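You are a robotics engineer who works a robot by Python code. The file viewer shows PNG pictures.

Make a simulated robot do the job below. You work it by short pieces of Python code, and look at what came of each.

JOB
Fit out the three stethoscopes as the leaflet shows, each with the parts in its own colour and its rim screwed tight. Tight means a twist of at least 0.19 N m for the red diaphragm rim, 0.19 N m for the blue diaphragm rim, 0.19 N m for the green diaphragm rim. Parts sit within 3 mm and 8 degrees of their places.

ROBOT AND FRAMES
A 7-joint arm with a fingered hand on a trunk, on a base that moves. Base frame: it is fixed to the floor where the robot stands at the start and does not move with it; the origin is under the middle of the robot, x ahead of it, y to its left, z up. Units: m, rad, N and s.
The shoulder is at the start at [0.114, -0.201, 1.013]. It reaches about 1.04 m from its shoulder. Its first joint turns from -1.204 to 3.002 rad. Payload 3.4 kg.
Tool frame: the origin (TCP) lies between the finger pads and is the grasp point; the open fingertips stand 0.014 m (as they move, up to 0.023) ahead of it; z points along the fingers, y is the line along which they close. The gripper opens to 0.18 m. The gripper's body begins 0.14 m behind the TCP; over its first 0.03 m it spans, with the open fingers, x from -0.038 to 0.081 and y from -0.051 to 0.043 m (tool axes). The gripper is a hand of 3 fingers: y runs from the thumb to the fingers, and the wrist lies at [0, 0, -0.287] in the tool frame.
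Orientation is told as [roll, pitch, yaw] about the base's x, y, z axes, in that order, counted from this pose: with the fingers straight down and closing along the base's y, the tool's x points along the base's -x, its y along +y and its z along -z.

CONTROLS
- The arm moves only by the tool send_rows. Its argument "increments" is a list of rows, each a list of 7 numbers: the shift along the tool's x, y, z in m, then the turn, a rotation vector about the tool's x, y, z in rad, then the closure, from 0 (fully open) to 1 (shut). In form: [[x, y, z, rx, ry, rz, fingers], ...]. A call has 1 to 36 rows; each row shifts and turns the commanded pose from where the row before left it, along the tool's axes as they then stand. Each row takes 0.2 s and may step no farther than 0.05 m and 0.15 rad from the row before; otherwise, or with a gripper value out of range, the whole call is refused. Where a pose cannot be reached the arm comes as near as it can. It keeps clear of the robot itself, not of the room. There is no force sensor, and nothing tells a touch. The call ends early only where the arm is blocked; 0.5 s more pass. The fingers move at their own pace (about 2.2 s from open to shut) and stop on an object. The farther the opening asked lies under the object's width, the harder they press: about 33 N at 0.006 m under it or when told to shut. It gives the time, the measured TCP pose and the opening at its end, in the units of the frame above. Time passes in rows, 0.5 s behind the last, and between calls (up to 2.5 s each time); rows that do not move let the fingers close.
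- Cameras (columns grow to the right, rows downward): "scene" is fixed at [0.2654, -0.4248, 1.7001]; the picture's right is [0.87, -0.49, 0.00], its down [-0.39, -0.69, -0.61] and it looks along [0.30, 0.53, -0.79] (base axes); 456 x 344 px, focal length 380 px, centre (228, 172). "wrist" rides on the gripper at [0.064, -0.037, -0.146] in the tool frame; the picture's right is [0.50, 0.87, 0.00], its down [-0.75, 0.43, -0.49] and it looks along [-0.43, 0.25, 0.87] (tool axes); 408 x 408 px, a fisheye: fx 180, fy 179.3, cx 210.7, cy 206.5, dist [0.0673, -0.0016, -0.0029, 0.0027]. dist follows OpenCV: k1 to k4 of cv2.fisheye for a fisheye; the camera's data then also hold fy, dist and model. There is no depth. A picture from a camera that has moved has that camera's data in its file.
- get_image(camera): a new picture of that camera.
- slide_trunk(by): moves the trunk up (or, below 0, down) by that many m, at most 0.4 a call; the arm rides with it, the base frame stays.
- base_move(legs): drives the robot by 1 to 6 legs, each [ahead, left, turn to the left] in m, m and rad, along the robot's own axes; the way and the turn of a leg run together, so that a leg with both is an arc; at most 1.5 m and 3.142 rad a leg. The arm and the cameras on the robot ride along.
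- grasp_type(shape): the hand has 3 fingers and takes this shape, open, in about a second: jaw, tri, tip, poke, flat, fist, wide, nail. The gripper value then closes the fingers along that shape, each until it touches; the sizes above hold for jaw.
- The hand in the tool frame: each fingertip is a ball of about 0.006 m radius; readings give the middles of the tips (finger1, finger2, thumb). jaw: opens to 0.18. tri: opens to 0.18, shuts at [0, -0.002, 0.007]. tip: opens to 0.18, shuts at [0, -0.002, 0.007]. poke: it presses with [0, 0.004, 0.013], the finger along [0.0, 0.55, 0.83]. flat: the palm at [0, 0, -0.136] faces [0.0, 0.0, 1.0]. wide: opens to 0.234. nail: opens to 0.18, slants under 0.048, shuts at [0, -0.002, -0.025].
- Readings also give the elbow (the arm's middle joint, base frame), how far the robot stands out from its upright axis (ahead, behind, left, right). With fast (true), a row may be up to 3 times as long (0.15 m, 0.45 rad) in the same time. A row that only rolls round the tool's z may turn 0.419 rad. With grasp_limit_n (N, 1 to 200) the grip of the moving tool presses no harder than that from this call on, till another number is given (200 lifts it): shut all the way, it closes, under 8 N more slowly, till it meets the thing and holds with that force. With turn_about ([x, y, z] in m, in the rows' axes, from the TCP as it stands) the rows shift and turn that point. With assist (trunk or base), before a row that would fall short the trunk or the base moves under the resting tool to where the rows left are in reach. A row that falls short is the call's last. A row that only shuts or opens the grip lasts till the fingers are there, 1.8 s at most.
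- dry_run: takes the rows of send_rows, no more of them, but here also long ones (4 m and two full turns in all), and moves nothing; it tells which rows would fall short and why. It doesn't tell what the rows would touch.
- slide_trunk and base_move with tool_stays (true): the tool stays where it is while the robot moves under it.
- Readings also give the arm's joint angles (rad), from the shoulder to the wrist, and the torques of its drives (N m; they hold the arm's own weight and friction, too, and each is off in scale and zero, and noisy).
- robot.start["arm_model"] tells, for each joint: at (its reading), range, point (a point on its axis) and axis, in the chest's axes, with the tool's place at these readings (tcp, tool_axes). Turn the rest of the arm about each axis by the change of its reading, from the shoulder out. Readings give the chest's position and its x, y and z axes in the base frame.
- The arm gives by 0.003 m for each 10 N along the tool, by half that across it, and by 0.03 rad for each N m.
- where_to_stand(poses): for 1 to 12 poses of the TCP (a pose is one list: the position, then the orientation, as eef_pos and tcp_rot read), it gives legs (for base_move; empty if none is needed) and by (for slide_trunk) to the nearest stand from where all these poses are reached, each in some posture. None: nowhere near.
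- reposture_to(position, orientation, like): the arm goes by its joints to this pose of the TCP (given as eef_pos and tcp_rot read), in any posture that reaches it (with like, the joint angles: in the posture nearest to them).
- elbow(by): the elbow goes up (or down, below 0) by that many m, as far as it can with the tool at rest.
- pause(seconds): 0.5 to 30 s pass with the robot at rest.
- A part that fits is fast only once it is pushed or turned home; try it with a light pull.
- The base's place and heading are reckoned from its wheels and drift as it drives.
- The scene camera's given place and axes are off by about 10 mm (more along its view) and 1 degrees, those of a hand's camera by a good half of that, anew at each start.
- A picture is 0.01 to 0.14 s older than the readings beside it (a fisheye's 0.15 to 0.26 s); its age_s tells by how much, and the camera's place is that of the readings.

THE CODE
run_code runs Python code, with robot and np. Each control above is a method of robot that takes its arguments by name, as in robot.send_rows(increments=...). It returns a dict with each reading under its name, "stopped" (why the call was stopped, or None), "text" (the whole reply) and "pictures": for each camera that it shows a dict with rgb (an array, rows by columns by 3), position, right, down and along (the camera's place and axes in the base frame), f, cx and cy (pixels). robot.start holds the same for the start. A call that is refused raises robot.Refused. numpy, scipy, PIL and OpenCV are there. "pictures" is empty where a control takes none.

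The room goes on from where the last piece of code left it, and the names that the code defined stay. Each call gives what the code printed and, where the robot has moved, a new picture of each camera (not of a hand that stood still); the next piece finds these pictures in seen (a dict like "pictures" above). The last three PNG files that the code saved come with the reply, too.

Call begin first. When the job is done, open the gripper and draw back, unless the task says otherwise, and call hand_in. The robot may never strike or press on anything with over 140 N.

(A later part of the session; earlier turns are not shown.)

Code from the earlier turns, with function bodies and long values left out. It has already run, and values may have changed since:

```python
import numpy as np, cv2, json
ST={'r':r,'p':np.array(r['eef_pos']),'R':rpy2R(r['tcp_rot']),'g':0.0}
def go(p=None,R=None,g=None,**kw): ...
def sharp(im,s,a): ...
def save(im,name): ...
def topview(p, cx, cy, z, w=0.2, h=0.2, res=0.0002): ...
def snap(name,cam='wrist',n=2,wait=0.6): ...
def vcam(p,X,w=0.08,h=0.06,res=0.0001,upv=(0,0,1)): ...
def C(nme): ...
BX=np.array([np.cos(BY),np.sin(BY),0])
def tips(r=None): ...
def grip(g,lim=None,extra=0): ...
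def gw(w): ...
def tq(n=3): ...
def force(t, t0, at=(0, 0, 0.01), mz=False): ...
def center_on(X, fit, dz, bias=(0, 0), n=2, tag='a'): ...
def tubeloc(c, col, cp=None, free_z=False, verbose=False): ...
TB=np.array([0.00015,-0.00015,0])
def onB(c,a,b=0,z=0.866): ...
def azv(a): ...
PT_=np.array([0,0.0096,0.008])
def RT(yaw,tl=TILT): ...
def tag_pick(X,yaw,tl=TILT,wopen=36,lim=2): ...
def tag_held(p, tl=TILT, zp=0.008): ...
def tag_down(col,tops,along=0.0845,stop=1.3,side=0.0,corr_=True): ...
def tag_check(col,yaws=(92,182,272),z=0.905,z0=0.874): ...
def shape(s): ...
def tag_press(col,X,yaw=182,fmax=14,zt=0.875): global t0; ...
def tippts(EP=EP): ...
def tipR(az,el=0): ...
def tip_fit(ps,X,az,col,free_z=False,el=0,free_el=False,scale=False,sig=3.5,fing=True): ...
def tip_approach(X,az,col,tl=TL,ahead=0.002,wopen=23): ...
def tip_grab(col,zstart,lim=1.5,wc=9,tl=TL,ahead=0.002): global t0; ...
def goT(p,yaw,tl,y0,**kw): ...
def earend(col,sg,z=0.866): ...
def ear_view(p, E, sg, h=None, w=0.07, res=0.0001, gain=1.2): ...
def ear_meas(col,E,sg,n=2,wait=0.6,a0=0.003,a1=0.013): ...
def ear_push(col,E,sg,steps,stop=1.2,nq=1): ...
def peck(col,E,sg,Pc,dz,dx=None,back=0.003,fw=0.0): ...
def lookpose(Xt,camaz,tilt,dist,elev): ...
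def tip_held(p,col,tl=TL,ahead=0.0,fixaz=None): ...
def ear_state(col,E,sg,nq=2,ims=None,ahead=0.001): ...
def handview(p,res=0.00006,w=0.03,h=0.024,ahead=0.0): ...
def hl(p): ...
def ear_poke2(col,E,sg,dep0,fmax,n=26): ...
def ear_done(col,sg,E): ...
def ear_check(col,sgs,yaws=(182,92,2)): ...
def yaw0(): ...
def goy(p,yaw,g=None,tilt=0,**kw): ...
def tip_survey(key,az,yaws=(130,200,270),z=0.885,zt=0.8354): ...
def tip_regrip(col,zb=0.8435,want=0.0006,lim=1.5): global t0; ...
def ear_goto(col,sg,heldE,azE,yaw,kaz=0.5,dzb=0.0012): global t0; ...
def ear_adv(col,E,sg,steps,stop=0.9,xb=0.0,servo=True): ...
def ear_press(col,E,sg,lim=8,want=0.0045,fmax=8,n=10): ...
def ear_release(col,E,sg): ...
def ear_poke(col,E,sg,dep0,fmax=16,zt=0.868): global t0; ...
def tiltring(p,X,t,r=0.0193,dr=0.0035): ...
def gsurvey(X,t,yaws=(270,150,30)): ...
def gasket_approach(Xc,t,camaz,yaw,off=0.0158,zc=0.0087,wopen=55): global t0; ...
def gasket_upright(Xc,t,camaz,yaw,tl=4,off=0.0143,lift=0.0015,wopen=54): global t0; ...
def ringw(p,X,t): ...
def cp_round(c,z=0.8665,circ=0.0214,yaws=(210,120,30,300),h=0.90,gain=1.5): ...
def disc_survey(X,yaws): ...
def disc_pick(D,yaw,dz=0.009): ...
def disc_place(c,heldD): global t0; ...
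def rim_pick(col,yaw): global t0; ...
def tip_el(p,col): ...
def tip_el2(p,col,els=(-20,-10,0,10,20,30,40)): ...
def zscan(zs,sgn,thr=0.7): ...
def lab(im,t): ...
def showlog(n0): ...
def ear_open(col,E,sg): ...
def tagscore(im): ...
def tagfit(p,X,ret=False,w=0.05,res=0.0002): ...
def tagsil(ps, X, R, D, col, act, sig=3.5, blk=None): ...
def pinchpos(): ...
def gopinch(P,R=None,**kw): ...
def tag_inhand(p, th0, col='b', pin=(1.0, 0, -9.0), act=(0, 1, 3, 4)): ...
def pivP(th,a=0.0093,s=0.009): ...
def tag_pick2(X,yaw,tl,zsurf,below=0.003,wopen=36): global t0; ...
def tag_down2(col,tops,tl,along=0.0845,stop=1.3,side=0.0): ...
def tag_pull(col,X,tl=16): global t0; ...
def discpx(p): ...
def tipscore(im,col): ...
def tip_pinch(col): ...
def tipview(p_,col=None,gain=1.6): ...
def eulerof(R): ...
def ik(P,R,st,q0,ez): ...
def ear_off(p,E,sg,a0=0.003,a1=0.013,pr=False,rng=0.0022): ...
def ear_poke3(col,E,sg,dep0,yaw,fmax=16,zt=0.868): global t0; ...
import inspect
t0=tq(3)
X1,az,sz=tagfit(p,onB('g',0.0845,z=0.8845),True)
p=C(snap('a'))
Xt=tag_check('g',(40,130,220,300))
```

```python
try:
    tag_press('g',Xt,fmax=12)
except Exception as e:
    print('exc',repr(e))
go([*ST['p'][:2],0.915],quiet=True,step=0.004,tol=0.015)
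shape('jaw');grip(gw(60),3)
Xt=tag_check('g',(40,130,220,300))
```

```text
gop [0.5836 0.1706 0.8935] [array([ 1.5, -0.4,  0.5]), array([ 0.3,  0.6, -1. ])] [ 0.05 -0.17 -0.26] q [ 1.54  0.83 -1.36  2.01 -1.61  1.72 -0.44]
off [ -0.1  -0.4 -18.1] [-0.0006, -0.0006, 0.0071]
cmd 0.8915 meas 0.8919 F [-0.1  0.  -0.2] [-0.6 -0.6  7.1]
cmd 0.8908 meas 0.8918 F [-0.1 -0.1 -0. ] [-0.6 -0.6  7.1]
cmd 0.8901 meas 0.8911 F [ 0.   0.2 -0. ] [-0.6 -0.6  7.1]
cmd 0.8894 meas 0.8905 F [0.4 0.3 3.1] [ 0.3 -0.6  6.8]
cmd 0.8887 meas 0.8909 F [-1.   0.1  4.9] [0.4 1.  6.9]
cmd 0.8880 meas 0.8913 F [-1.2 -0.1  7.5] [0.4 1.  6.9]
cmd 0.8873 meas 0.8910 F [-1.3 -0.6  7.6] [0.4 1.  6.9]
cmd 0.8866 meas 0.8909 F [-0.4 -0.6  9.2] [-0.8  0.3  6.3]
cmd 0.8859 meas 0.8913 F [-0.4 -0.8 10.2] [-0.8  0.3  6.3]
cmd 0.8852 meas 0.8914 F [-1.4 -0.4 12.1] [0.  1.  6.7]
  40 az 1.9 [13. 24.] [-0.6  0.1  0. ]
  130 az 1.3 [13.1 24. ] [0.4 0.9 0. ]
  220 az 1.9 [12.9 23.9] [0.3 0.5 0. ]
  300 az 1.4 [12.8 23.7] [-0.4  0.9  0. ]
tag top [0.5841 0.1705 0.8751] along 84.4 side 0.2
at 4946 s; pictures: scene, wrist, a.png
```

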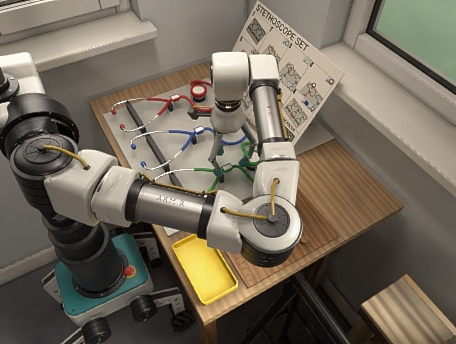

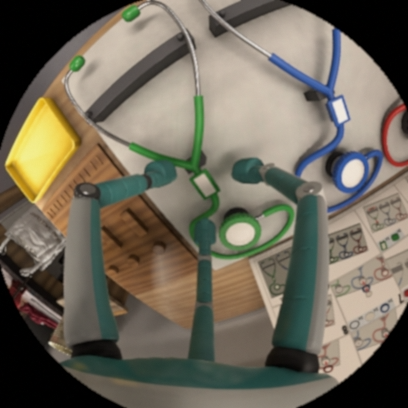

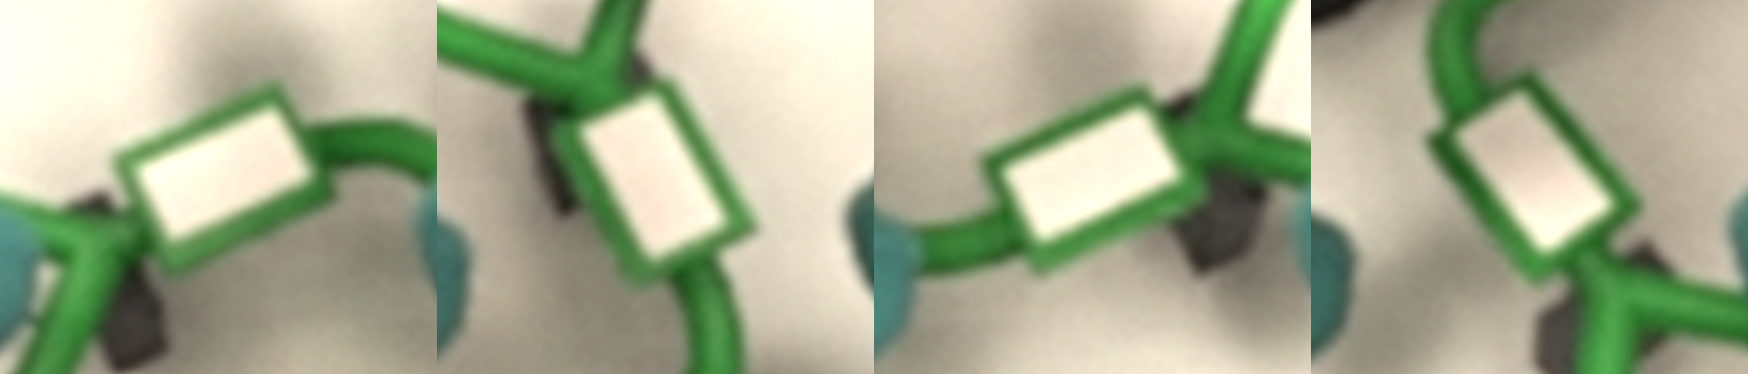

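```python
tag_pull('g',Xt)
Xt=tag_check('g',(40,130,220,300))
```

```text
gop [0.5911 0.1707 0.8955] [array([-1.2, -0.5, -0.8]), array([ 1. , -0.3, -0.9])] [ 0.09 -0.07 -0.07] q [ 1.52  0.89 -1.34  2.23 -1.84  1.64  1.27]
  rel TCP mm [ -0.2  -0.3 -11.1] z err -0.9
  rel TCP mm [-0.  -0.1 -5. ] z err 1.0
  rel TCP mm [ 0.2 -0.5 -0.4] z err 0.4
w 0.0247 r [20.4 16.5 15. ] z [5.8 5.8 5.8] [-0.9 -0.4 -1. ]
[-0.8  0.3 -1.6] 0.8841 w 0.0247 r [20.4 17.7 15. ] z [5.8 6.4 5.8]
  tag off pinch mm [0.4 0.  0. ] az -0.3 size [13.3 23.9]
  40 az 1.4 [13.1 23.9] [-0.2  0.6  0. ]
  130 az 1.2 [13.  24.1] [ 0.2 -0.4  0. ]
  220 az 2.0 [13.  23.8] [0.1 0.7 0. ]
  300 az 1.2 [12.8 23.7] [0.3 0.4 0. ]
tag top [0.5843 0.1704 0.8751] along 84.2 side 0.1
at 4991 s; pictures: scene, wrist, a.png
```

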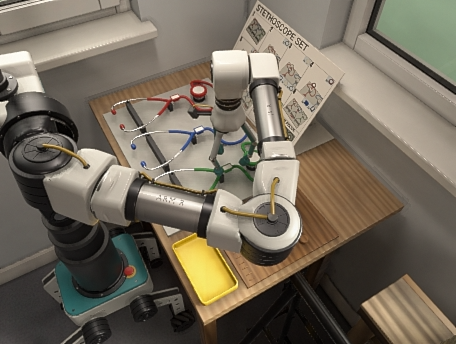

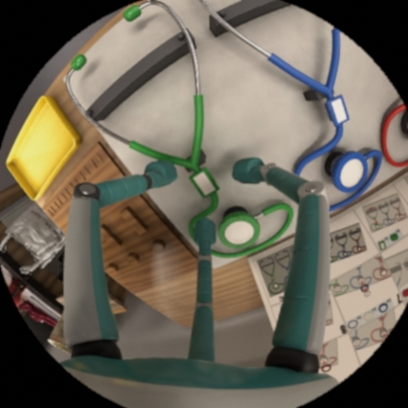

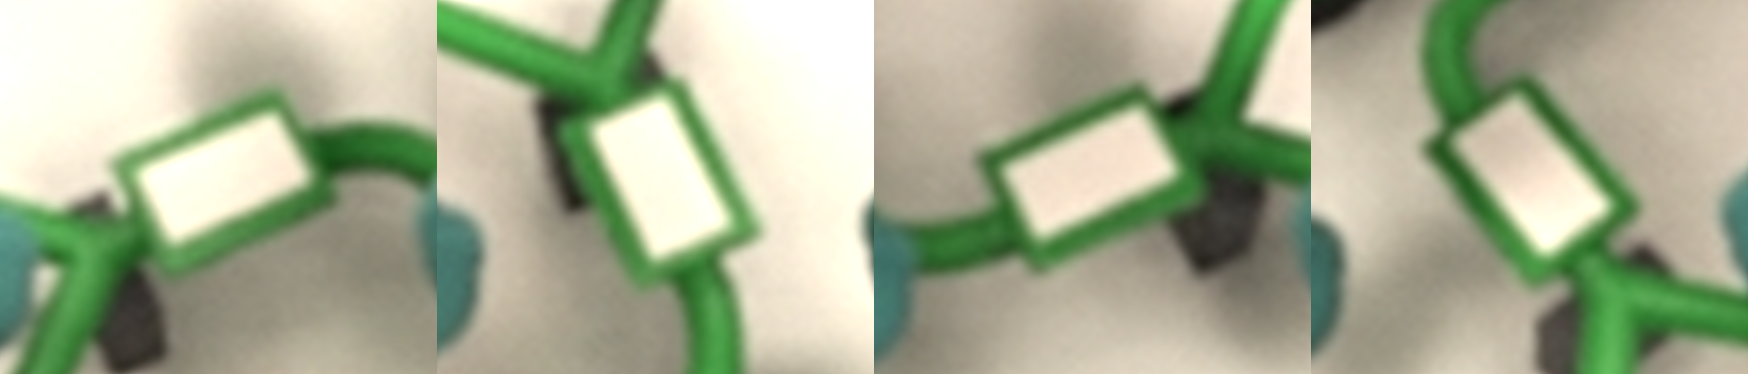

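```python
def tag_pull2(col,X,tl=16,n=4,fm=-2.5):
    global t0
    goy([X[0],X[1],0.905],91.76,quiet=True);R=RT(91.76,tl);off=-R@PT_+[0,0,-0.002];grip(gw(36),3)
    go(X+off+[0,0,0.02],R,quiet=True,step=0.02)
    p=center_on(X+off,lambda p:tagfit(p,X)[0]+off,0.0);t0=tq(3)
    grip(gw(19),3);print(tips(),np.round(force(tq(2),t0,at=PT_),1));p=C(snap('a',wait=0));print('z0',p['P'][2].round(4),tagfit(p,X)[0],tubeloc(p,col)-TB);tag_held(p,tl)
    for i in range(n):
        go(ST['p']+[0,0,0.0008],quiet=True,step=0.002);F=force(tq(2),t0,at=PT_);p=C(snap('a',wait=0));print(np.round(F,1),p['P'][2].round(4),tips(),tagfit(p,X)[0],tubeloc(p,col)-TB);tag_held(p,tl)
        if F[2]<fm: break
    go(ST['p']-[0,0,0.0008*(i+1)],quiet=True,step=0.002);grip(gw(36),3);go(ST['p']+[0,0,0.025],quiet=True,step=0.004);grip(gw(60),3)
tag_pull2('g',Xt)
Xt=tag_check('g',(40,130,220,300))
```

```text
gop [0.5913 0.1706 0.8955] [array([ 0.3,  0.7, -0.2]), array([-0.6, -0.1,  1.5])] [-0.13 -0.    0.03] q [ 1.5   0.88 -1.32  2.23 -1.85  1.66  1.26]
  rel TCP mm [ -0.6  -0.5 -11.1] z err -0.9
  rel TCP mm [-0.3  1.1 -3.6] z err -0.4
  rel TCP mm [-0.   0.1  1.2] z err -1.2
w 0.0225 r [19.4 17.4 14.8] z [7.5 7.8 6.4] [-1.6 -0.9 -0.7]
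z0 0.8821 [0.5842 0.1703 0.8751] [0.6682 0.1725 0.8645]
  tag off pinch mm [0.6 0.5 0. ] az -0.9 size [13.5 24.3]
[-1.6 -0.2 -0.8] 0.8824 w 0.0229 r [18.8 17.4 14.8] z [6.6 7.8 6.4] [0.5849 0.1712 0.8751] [0.6689 0.1736 0.8645]
  tag off pinch mm [0.7 0.8 0. ] az -0.7 size [13.5 24.1]
[-1.7 -0.4 -1.8] 0.8828 w 0.0228 r [18.8 17.4 14.8] z [6.6 7.8 6.4] [0.5849 0.1712 0.8751] [0.6688 0.1735 0.8645]
  tag off pinch mm [0.3 0.5 0. ] az -0.8 size [13.4 24. ]
[-1.2  0.1 -2.3] 0.8838 w 0.0229 r [18.8 17.7 14.8] z [6.6 6.7 6.4] [0.5851 0.1698 0.8751] [0.6688 0.1722 0.8645]
  tag off pinch mm [0.3 0.7 0. ] az -0.6 size [13.3 24. ]
[-0.9 -0.8 -2.8] 0.8839 w 0.0229 r [18.8 17.7 14.8] z [6.6 6.7 6.4] [0.5851 0.1698 0.8751] [0.6689 0.1721 0.8645]
  tag off pinch mm [0.5 0.2 0. ] az -0.7 size [13.3 23.9]
  40 az 1.7 [13.1 24. ] [-0.2  1.4  0. ]
  130 az 1.5 [13. 24.] [0.6 0.3 0. ]
  220 az 2.2 [12.9 23.9] [-0.2  0.6  0. ]
  300 az 1.7 [12.9 23.8] [-0.1  0.7  0. ]
tag top [0.5841 0.1704 0.8752] along 84.4 side 0.2
at 5036 s; pictures: scene, wrist, a.png
```

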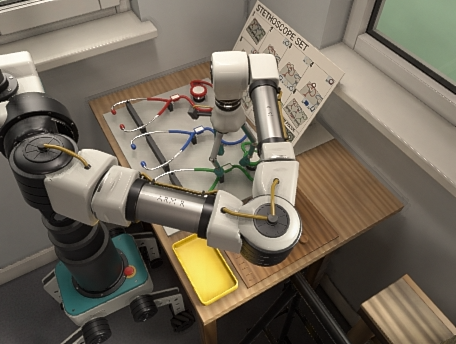

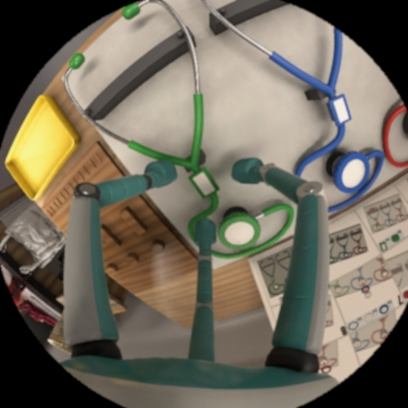

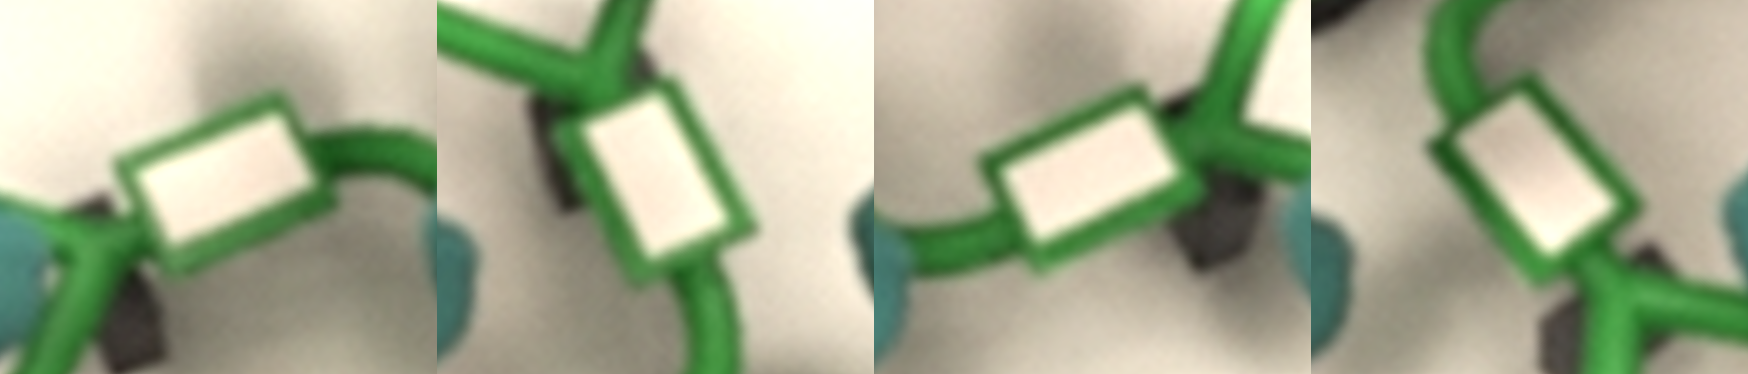

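```python
goy([0.584,0.1704,0.95],200,quiet=True)
Tr=onB('r',0.0845,z=0.95)
goy(Tr,182,quiet=True)
TAGC='r'
Xr=tag_check('r',(182,92,150,230))
```

```text
  182 az 1.2 [13.4 24.6] [-0.1 -0.1  0. ]
  92 az 1.6 [13.5 24.3] [ 0.5 -0.8  0. ]
  150 az 1.2 [13.4 24.5] [1.2 0.5 0. ]
  230 az 1.4 [12.9 23. ] [ 0.6 -0.5  0. ]
tag top [0.575  0.5055 0.8764] along 83.2 side -0.1
at 5055 s; pictures: scene, wrist, a.png
```

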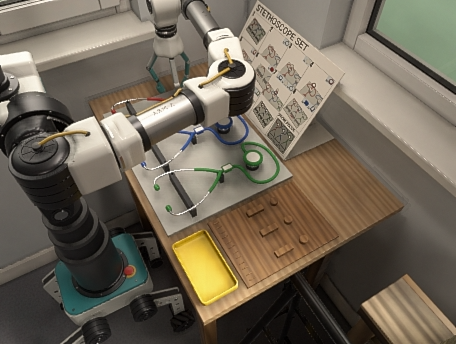

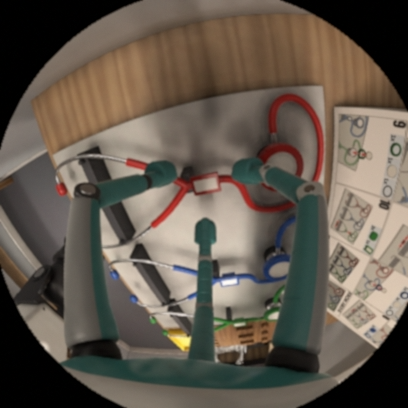

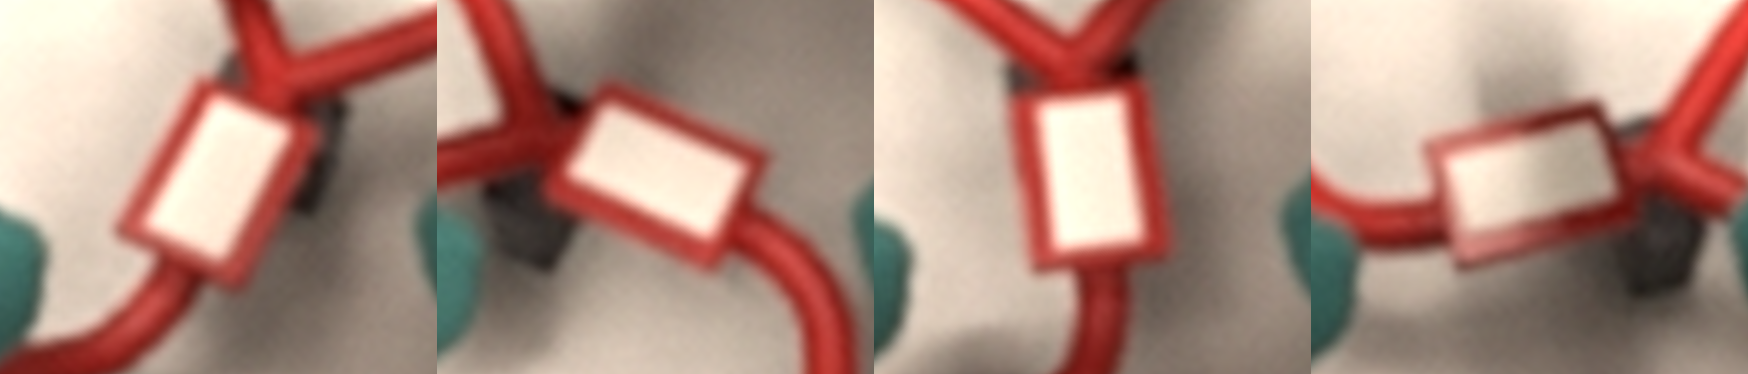

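```python
Xr=tag_check('r',(290,182,110,40))
print(np.round(ST['r']['joint angles'],2))
```

```text
290 az 1.4 [13.2 24.4] [ 1.  -1.2  0. ]
  182 az 1.4 [13.4 24.5] [-0.  -0.3  0. ]
  110 az 0.5 [13.2 23.4] [-0.3 -1.   0. ]
  40 az 1.9 [13.4 24.5] [ 0.1 -0.3  0. ]
tag top [0.5743 0.5053 0.8752] along 83.9 side -0.3
[ 1.64 -0.04 -1.47  1.45 -1.62  1.67  2.36]
at 5070 s; pictures: scene, wrist, a.png
```

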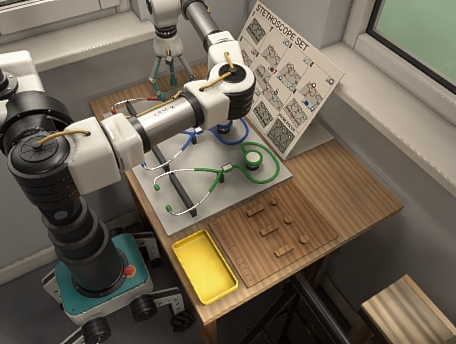

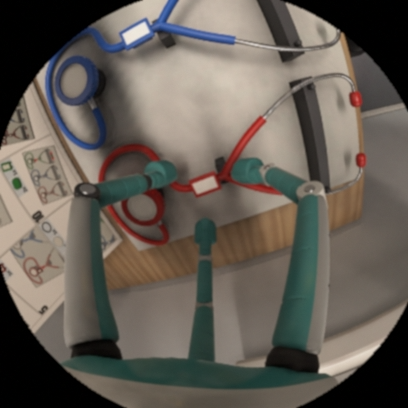

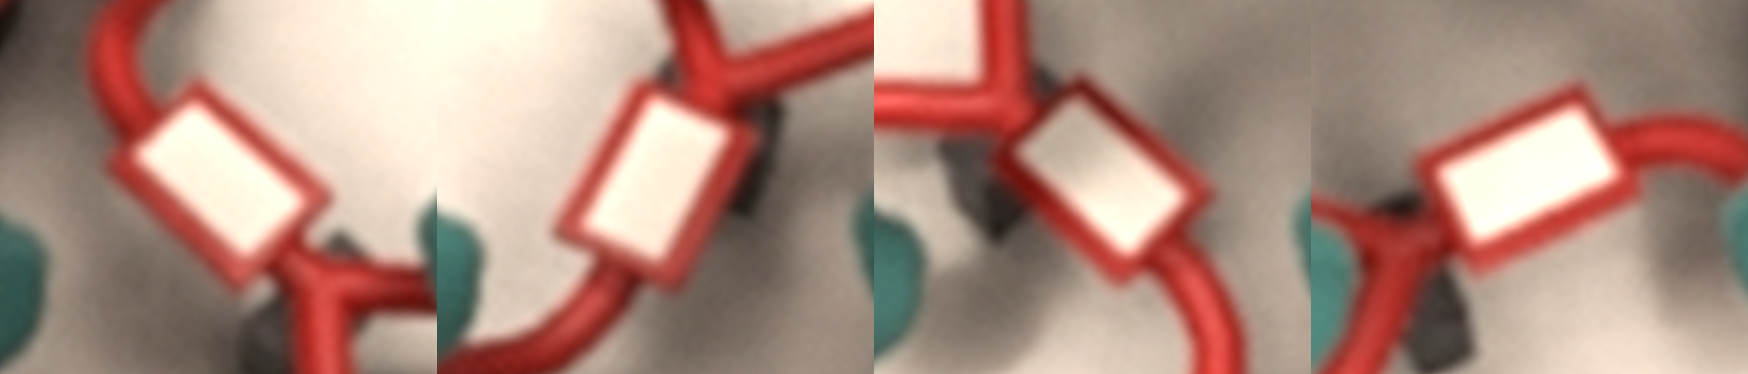

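```python
tag_pull2('r',Xr,fm=-2.0)
Xr=tag_check('r',(40,130,182,290))
```

```text
gop [0.5813 0.5055 0.8955] [array([ 0. ,  0.3, -2.6]), array([-0.6, -1.6,  0.8])] [-0.11 -0.08  0.2 ] q [ 1.71 -0.06 -1.55  1.63 -1.81  1.61  1.66]
  rel TCP mm [ -0.5  -0.2 -12. ] z err -0.0
  rel TCP mm [-0.   0.1 -3.3] z err -0.7
  rel TCP mm [0.3 0.1 1.8] z err -1.8
w 0.0212 r [18.3 17.9 12.3] z [6.8 7.  5.5] [-0.8 -0.3  0.2]
z0 0.8821 [0.5746 0.5056 0.8752] [0.6582 0.5081 0.8648]
  tag off pinch mm [0.5 0.9 0. ] az -0.0 size [13.5 24.5]
[-1.5 -1.1 -1.7] 0.8828 w 0.0196 r [17.5 16.5 15.8] z [7.1 7.4 6.9] [0.5742 0.5055 0.8752] [0.6578 0.5081 0.8648]
  tag off pinch mm [0.1 0.5 0. ] az -0.5 size [13.6 24.5]
[-1.9 -0.6 -3.2] 0.8832 w 0.0186 r [16.5 16.7 15.8] z [8.2 7.9 6.9] [0.5743 0.5055 0.8752] [0.6578 0.5081 0.8648]
  tag off pinch mm [0.3 0.7 0. ] az -0.6 size [13.5 24.5]
  40 az 1.7 [13.4 24.4] [-0.4 -0.4  0. ]
  130 az 1.7 [12.9 23. ] [-0.2 -0.2  0. ]
  182 az 1.3 [13.4 24.6] [0.  0.5 0. ]
  290 az 0.9 [13.5 24.4] [0.  0.2 0. ]
tag top [0.5737 0.5053 0.8762] along 84.5 side -0.3
at 5108 s; pictures: scene, wrist, a.png
```

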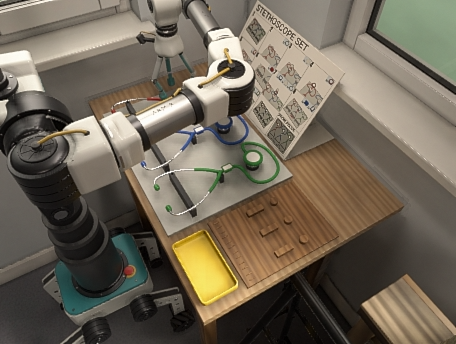

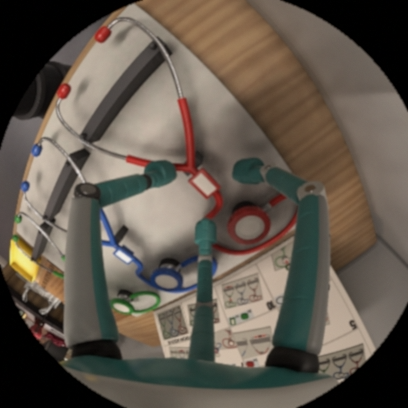

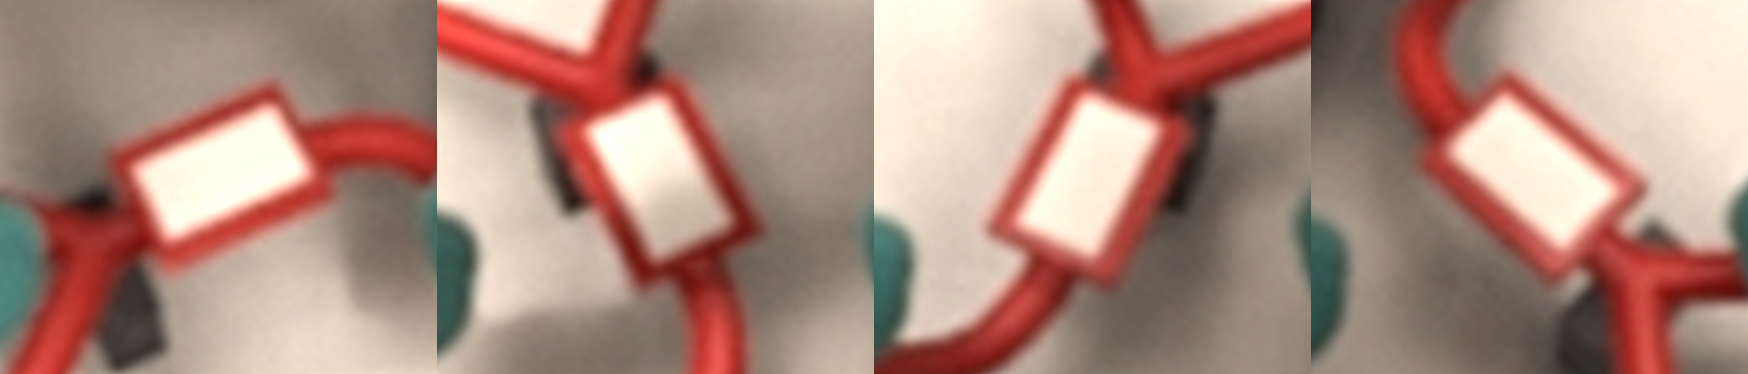

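```python
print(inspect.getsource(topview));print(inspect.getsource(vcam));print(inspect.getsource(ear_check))
goy([0.574,0.505,0.97],182,quiet=True)
goy([0.56,0.34,0.99],182,quiet=True)
p=C(snap('ov',wait=0.8))
save(np.clip(sharp(topview(p,0.56,0.34,0.865,0.46,0.58,0.0005),3,0.6)*1.2,0,255),'a.png')
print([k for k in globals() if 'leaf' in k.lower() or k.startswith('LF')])
```

```text
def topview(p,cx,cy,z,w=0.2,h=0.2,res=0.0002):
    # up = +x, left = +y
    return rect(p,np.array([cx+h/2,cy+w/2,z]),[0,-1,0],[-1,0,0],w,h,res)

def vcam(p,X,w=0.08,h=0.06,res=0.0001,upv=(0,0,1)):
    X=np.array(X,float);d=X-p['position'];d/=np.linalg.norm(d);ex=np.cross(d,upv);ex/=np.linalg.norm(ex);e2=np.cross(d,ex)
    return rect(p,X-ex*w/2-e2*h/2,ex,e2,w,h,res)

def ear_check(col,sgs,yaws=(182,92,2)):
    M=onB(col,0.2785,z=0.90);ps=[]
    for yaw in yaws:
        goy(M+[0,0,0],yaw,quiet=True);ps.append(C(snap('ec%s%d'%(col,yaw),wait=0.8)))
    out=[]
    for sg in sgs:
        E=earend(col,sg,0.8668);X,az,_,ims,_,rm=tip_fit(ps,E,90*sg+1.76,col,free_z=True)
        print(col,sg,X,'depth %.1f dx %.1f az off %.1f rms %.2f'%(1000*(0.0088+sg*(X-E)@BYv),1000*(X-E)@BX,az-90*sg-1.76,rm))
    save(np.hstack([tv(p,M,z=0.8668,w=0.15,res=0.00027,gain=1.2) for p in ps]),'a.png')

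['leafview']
at 5114 s; pictures: scene, wrist, a.png
```

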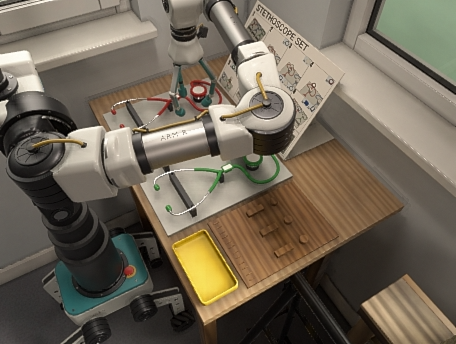

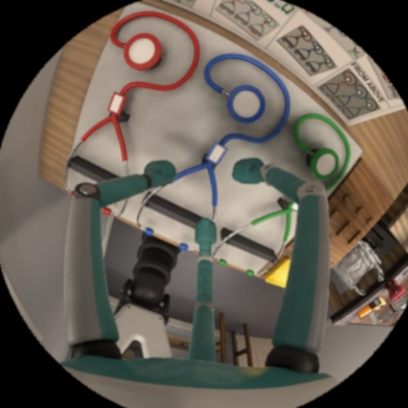

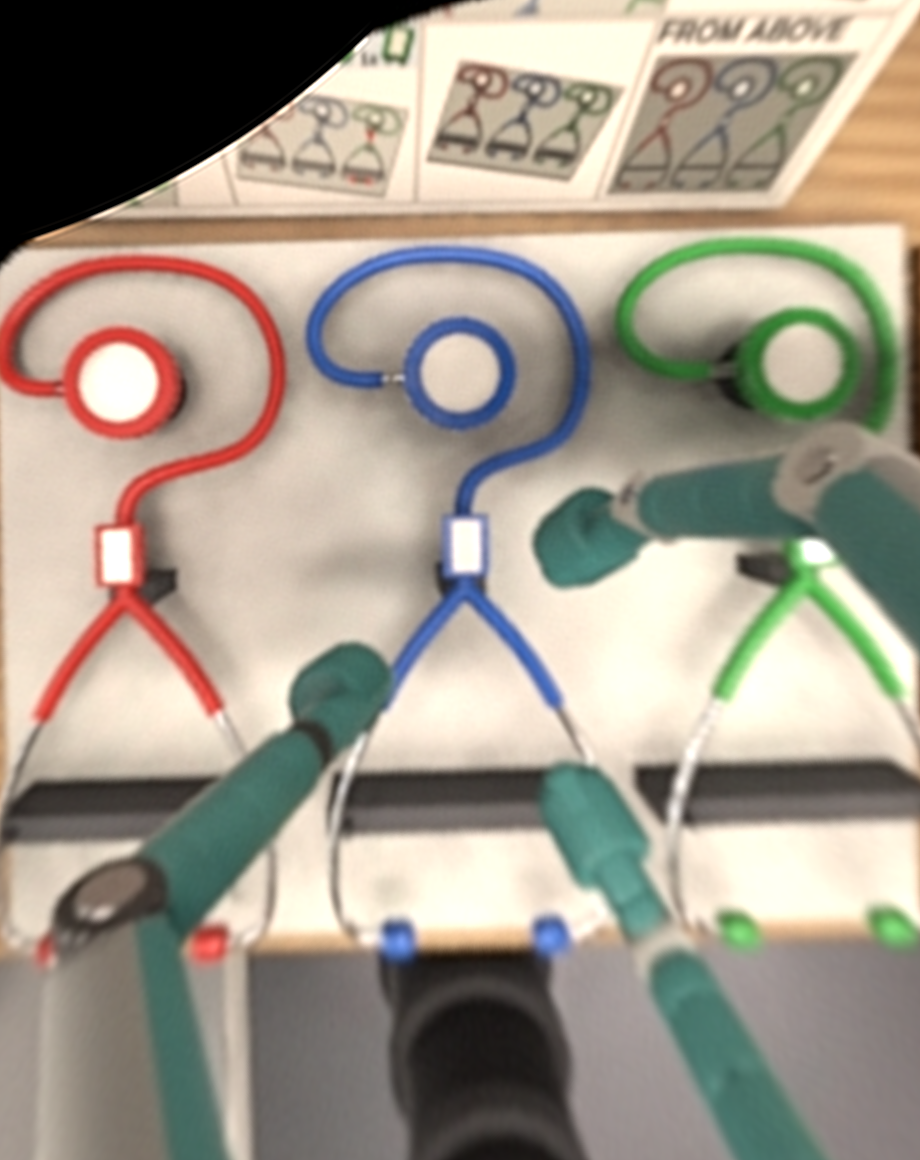

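```python
goy([0.62,0.33,1.02],40,quiet=True)
pL=C(snap('lf',wait=0.8))
import os;print([f for f in os.listdir('.') if f.endswith('.png')][:80])
```

```text
['l1.png', 'l2.png', 'l6.png', 'lg.png', 'a.png', 'l3.png', 's.png', 'w.png', 'lr.png', 'l.png', 'lb.png', 'l4.png', 'l8.png', 'l7.png', 'b.png']
at 5120 s; pictures: scene, wrist
```

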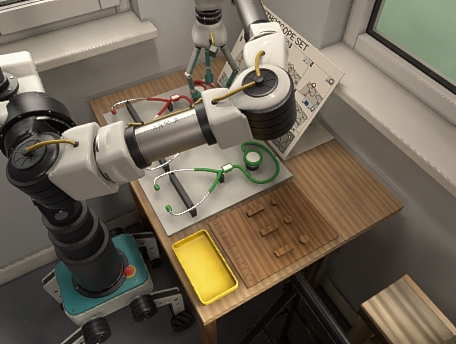

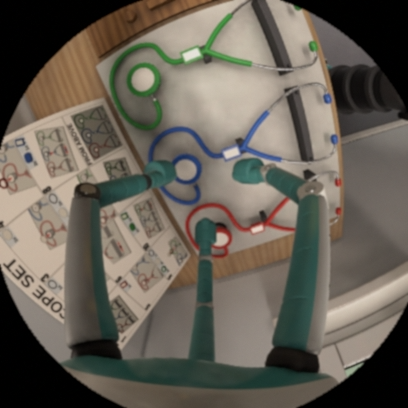

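```python
from PIL import Image
for f in ['l.png','l1.png','l2.png','l3.png','l4.png','l6.png','l7.png','l8.png','lr.png','lb.png','lg.png']:
    print(f,Image.open(f).size,os.path.getmtime(f))
print(os.getcwd())
save(np.array(Image.open('l.png').convert('RGB')),'b.png')
```

```text
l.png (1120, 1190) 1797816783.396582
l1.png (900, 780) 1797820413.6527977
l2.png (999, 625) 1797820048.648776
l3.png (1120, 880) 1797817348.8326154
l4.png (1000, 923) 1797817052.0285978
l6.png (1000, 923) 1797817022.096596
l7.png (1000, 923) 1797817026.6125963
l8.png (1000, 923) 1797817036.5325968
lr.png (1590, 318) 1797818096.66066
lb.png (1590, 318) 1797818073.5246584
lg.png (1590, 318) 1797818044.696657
/workdir/runs/start0
at 5120 s; pictures: b.png
```

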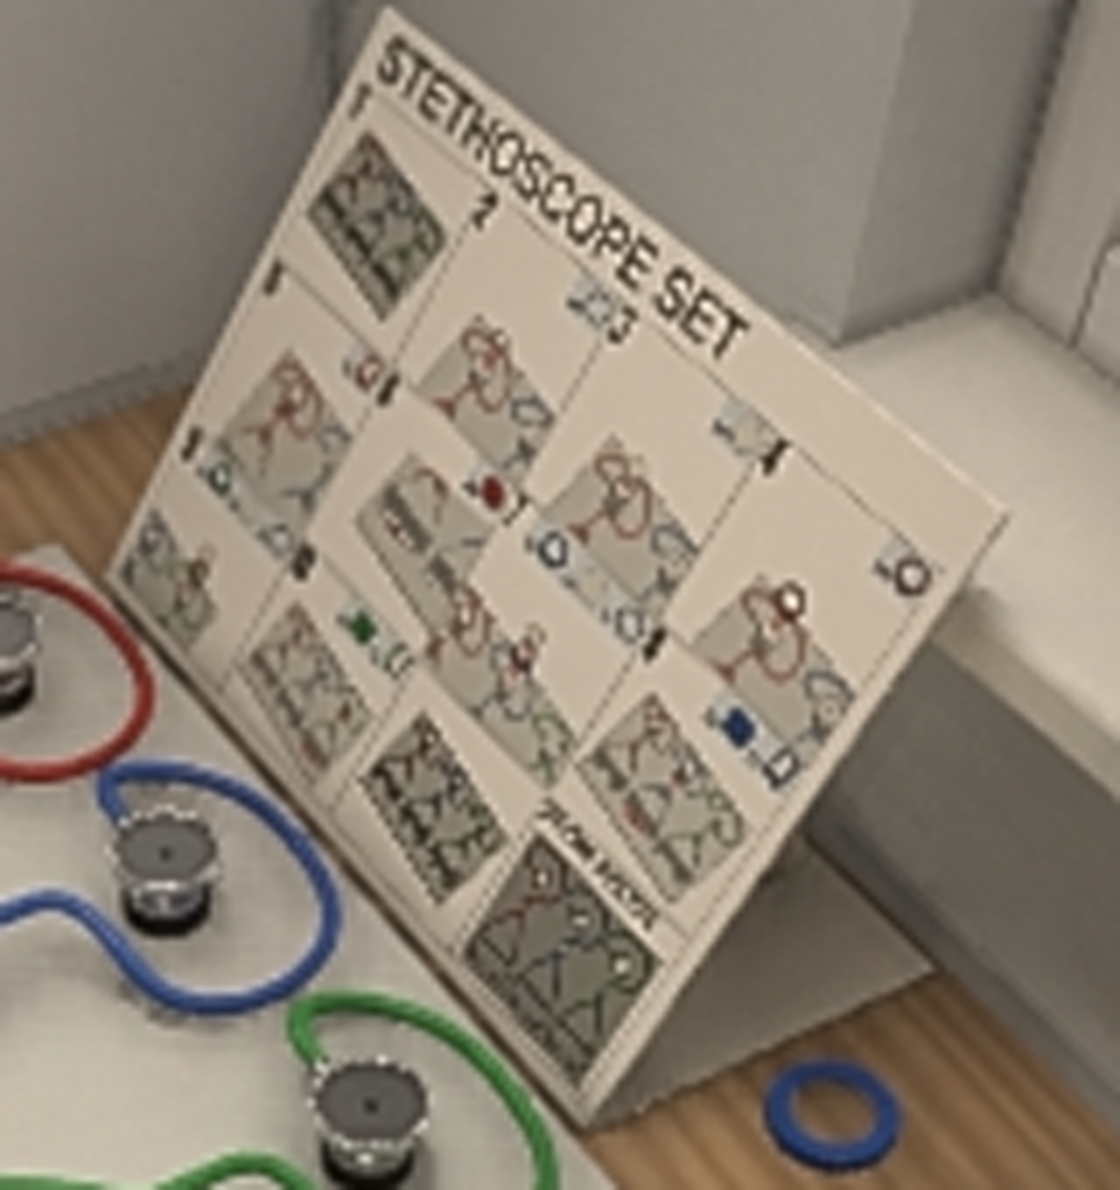

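```python
goy([0.54,0.38,1.07],120,quiet=True)
grip(0.0,200)
r=robot.pause(seconds=2.0)
print(r['eef_pos'],r['gripper_width'],r['stopped'])
s=robot.get_image(camera='scene')['pictures']['scene']['rgb']
save(np.array(Image.fromarray(s[60:320,80:400]).resize((1120,910),Image.LANCZOS)),'a.png')
```

```text
[0.5408, 0.3819, 1.071] 0.1791 None
at 5126 s; pictures: scene, wrist, a.png
```

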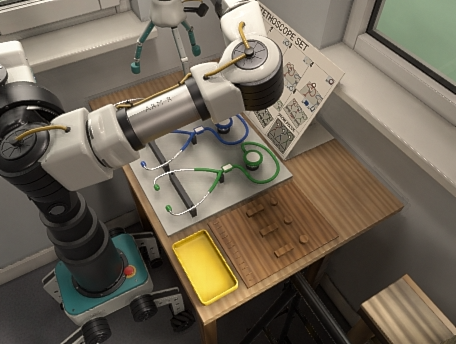

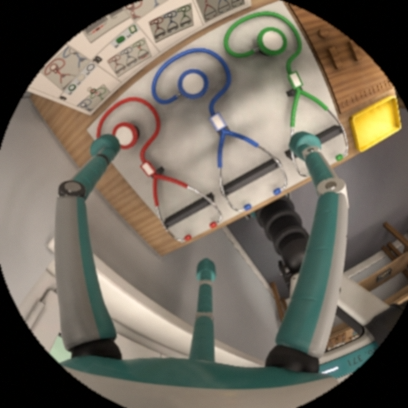

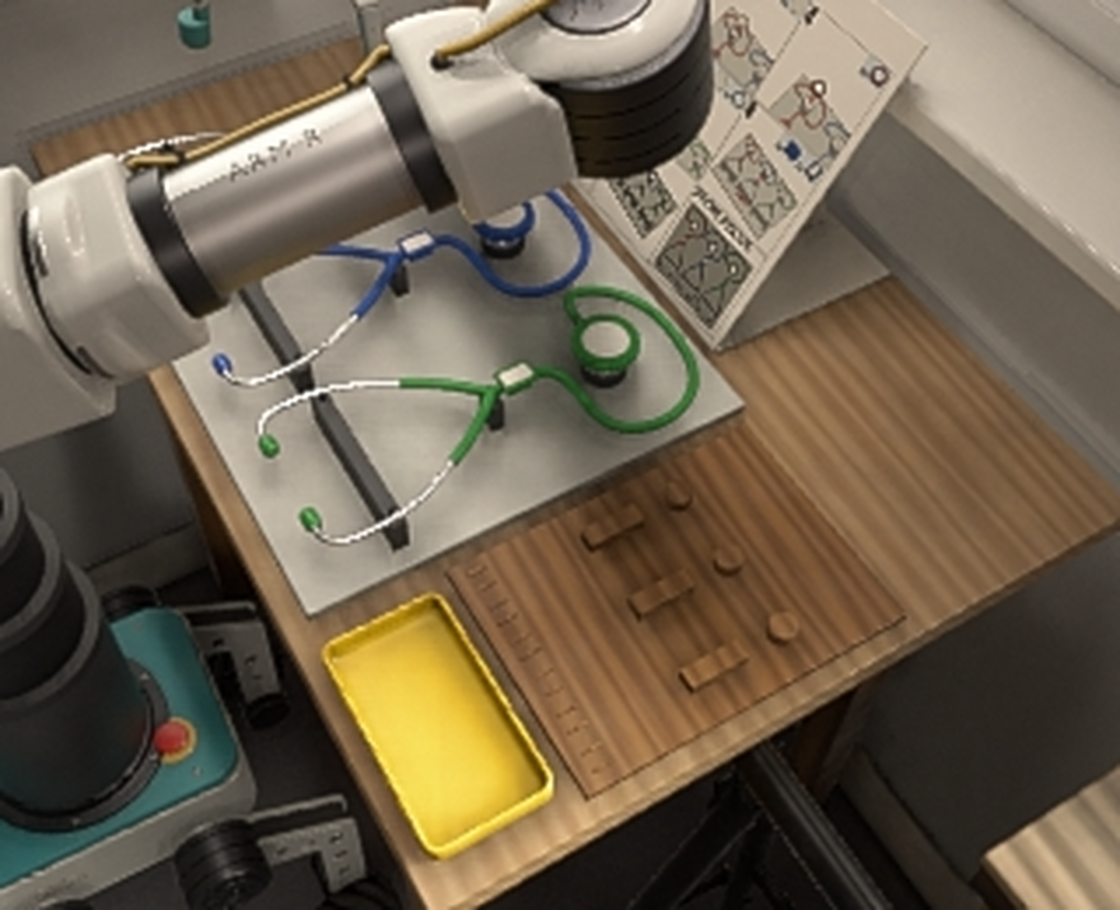

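Request:
hand_in()

```text
Handed in.
```

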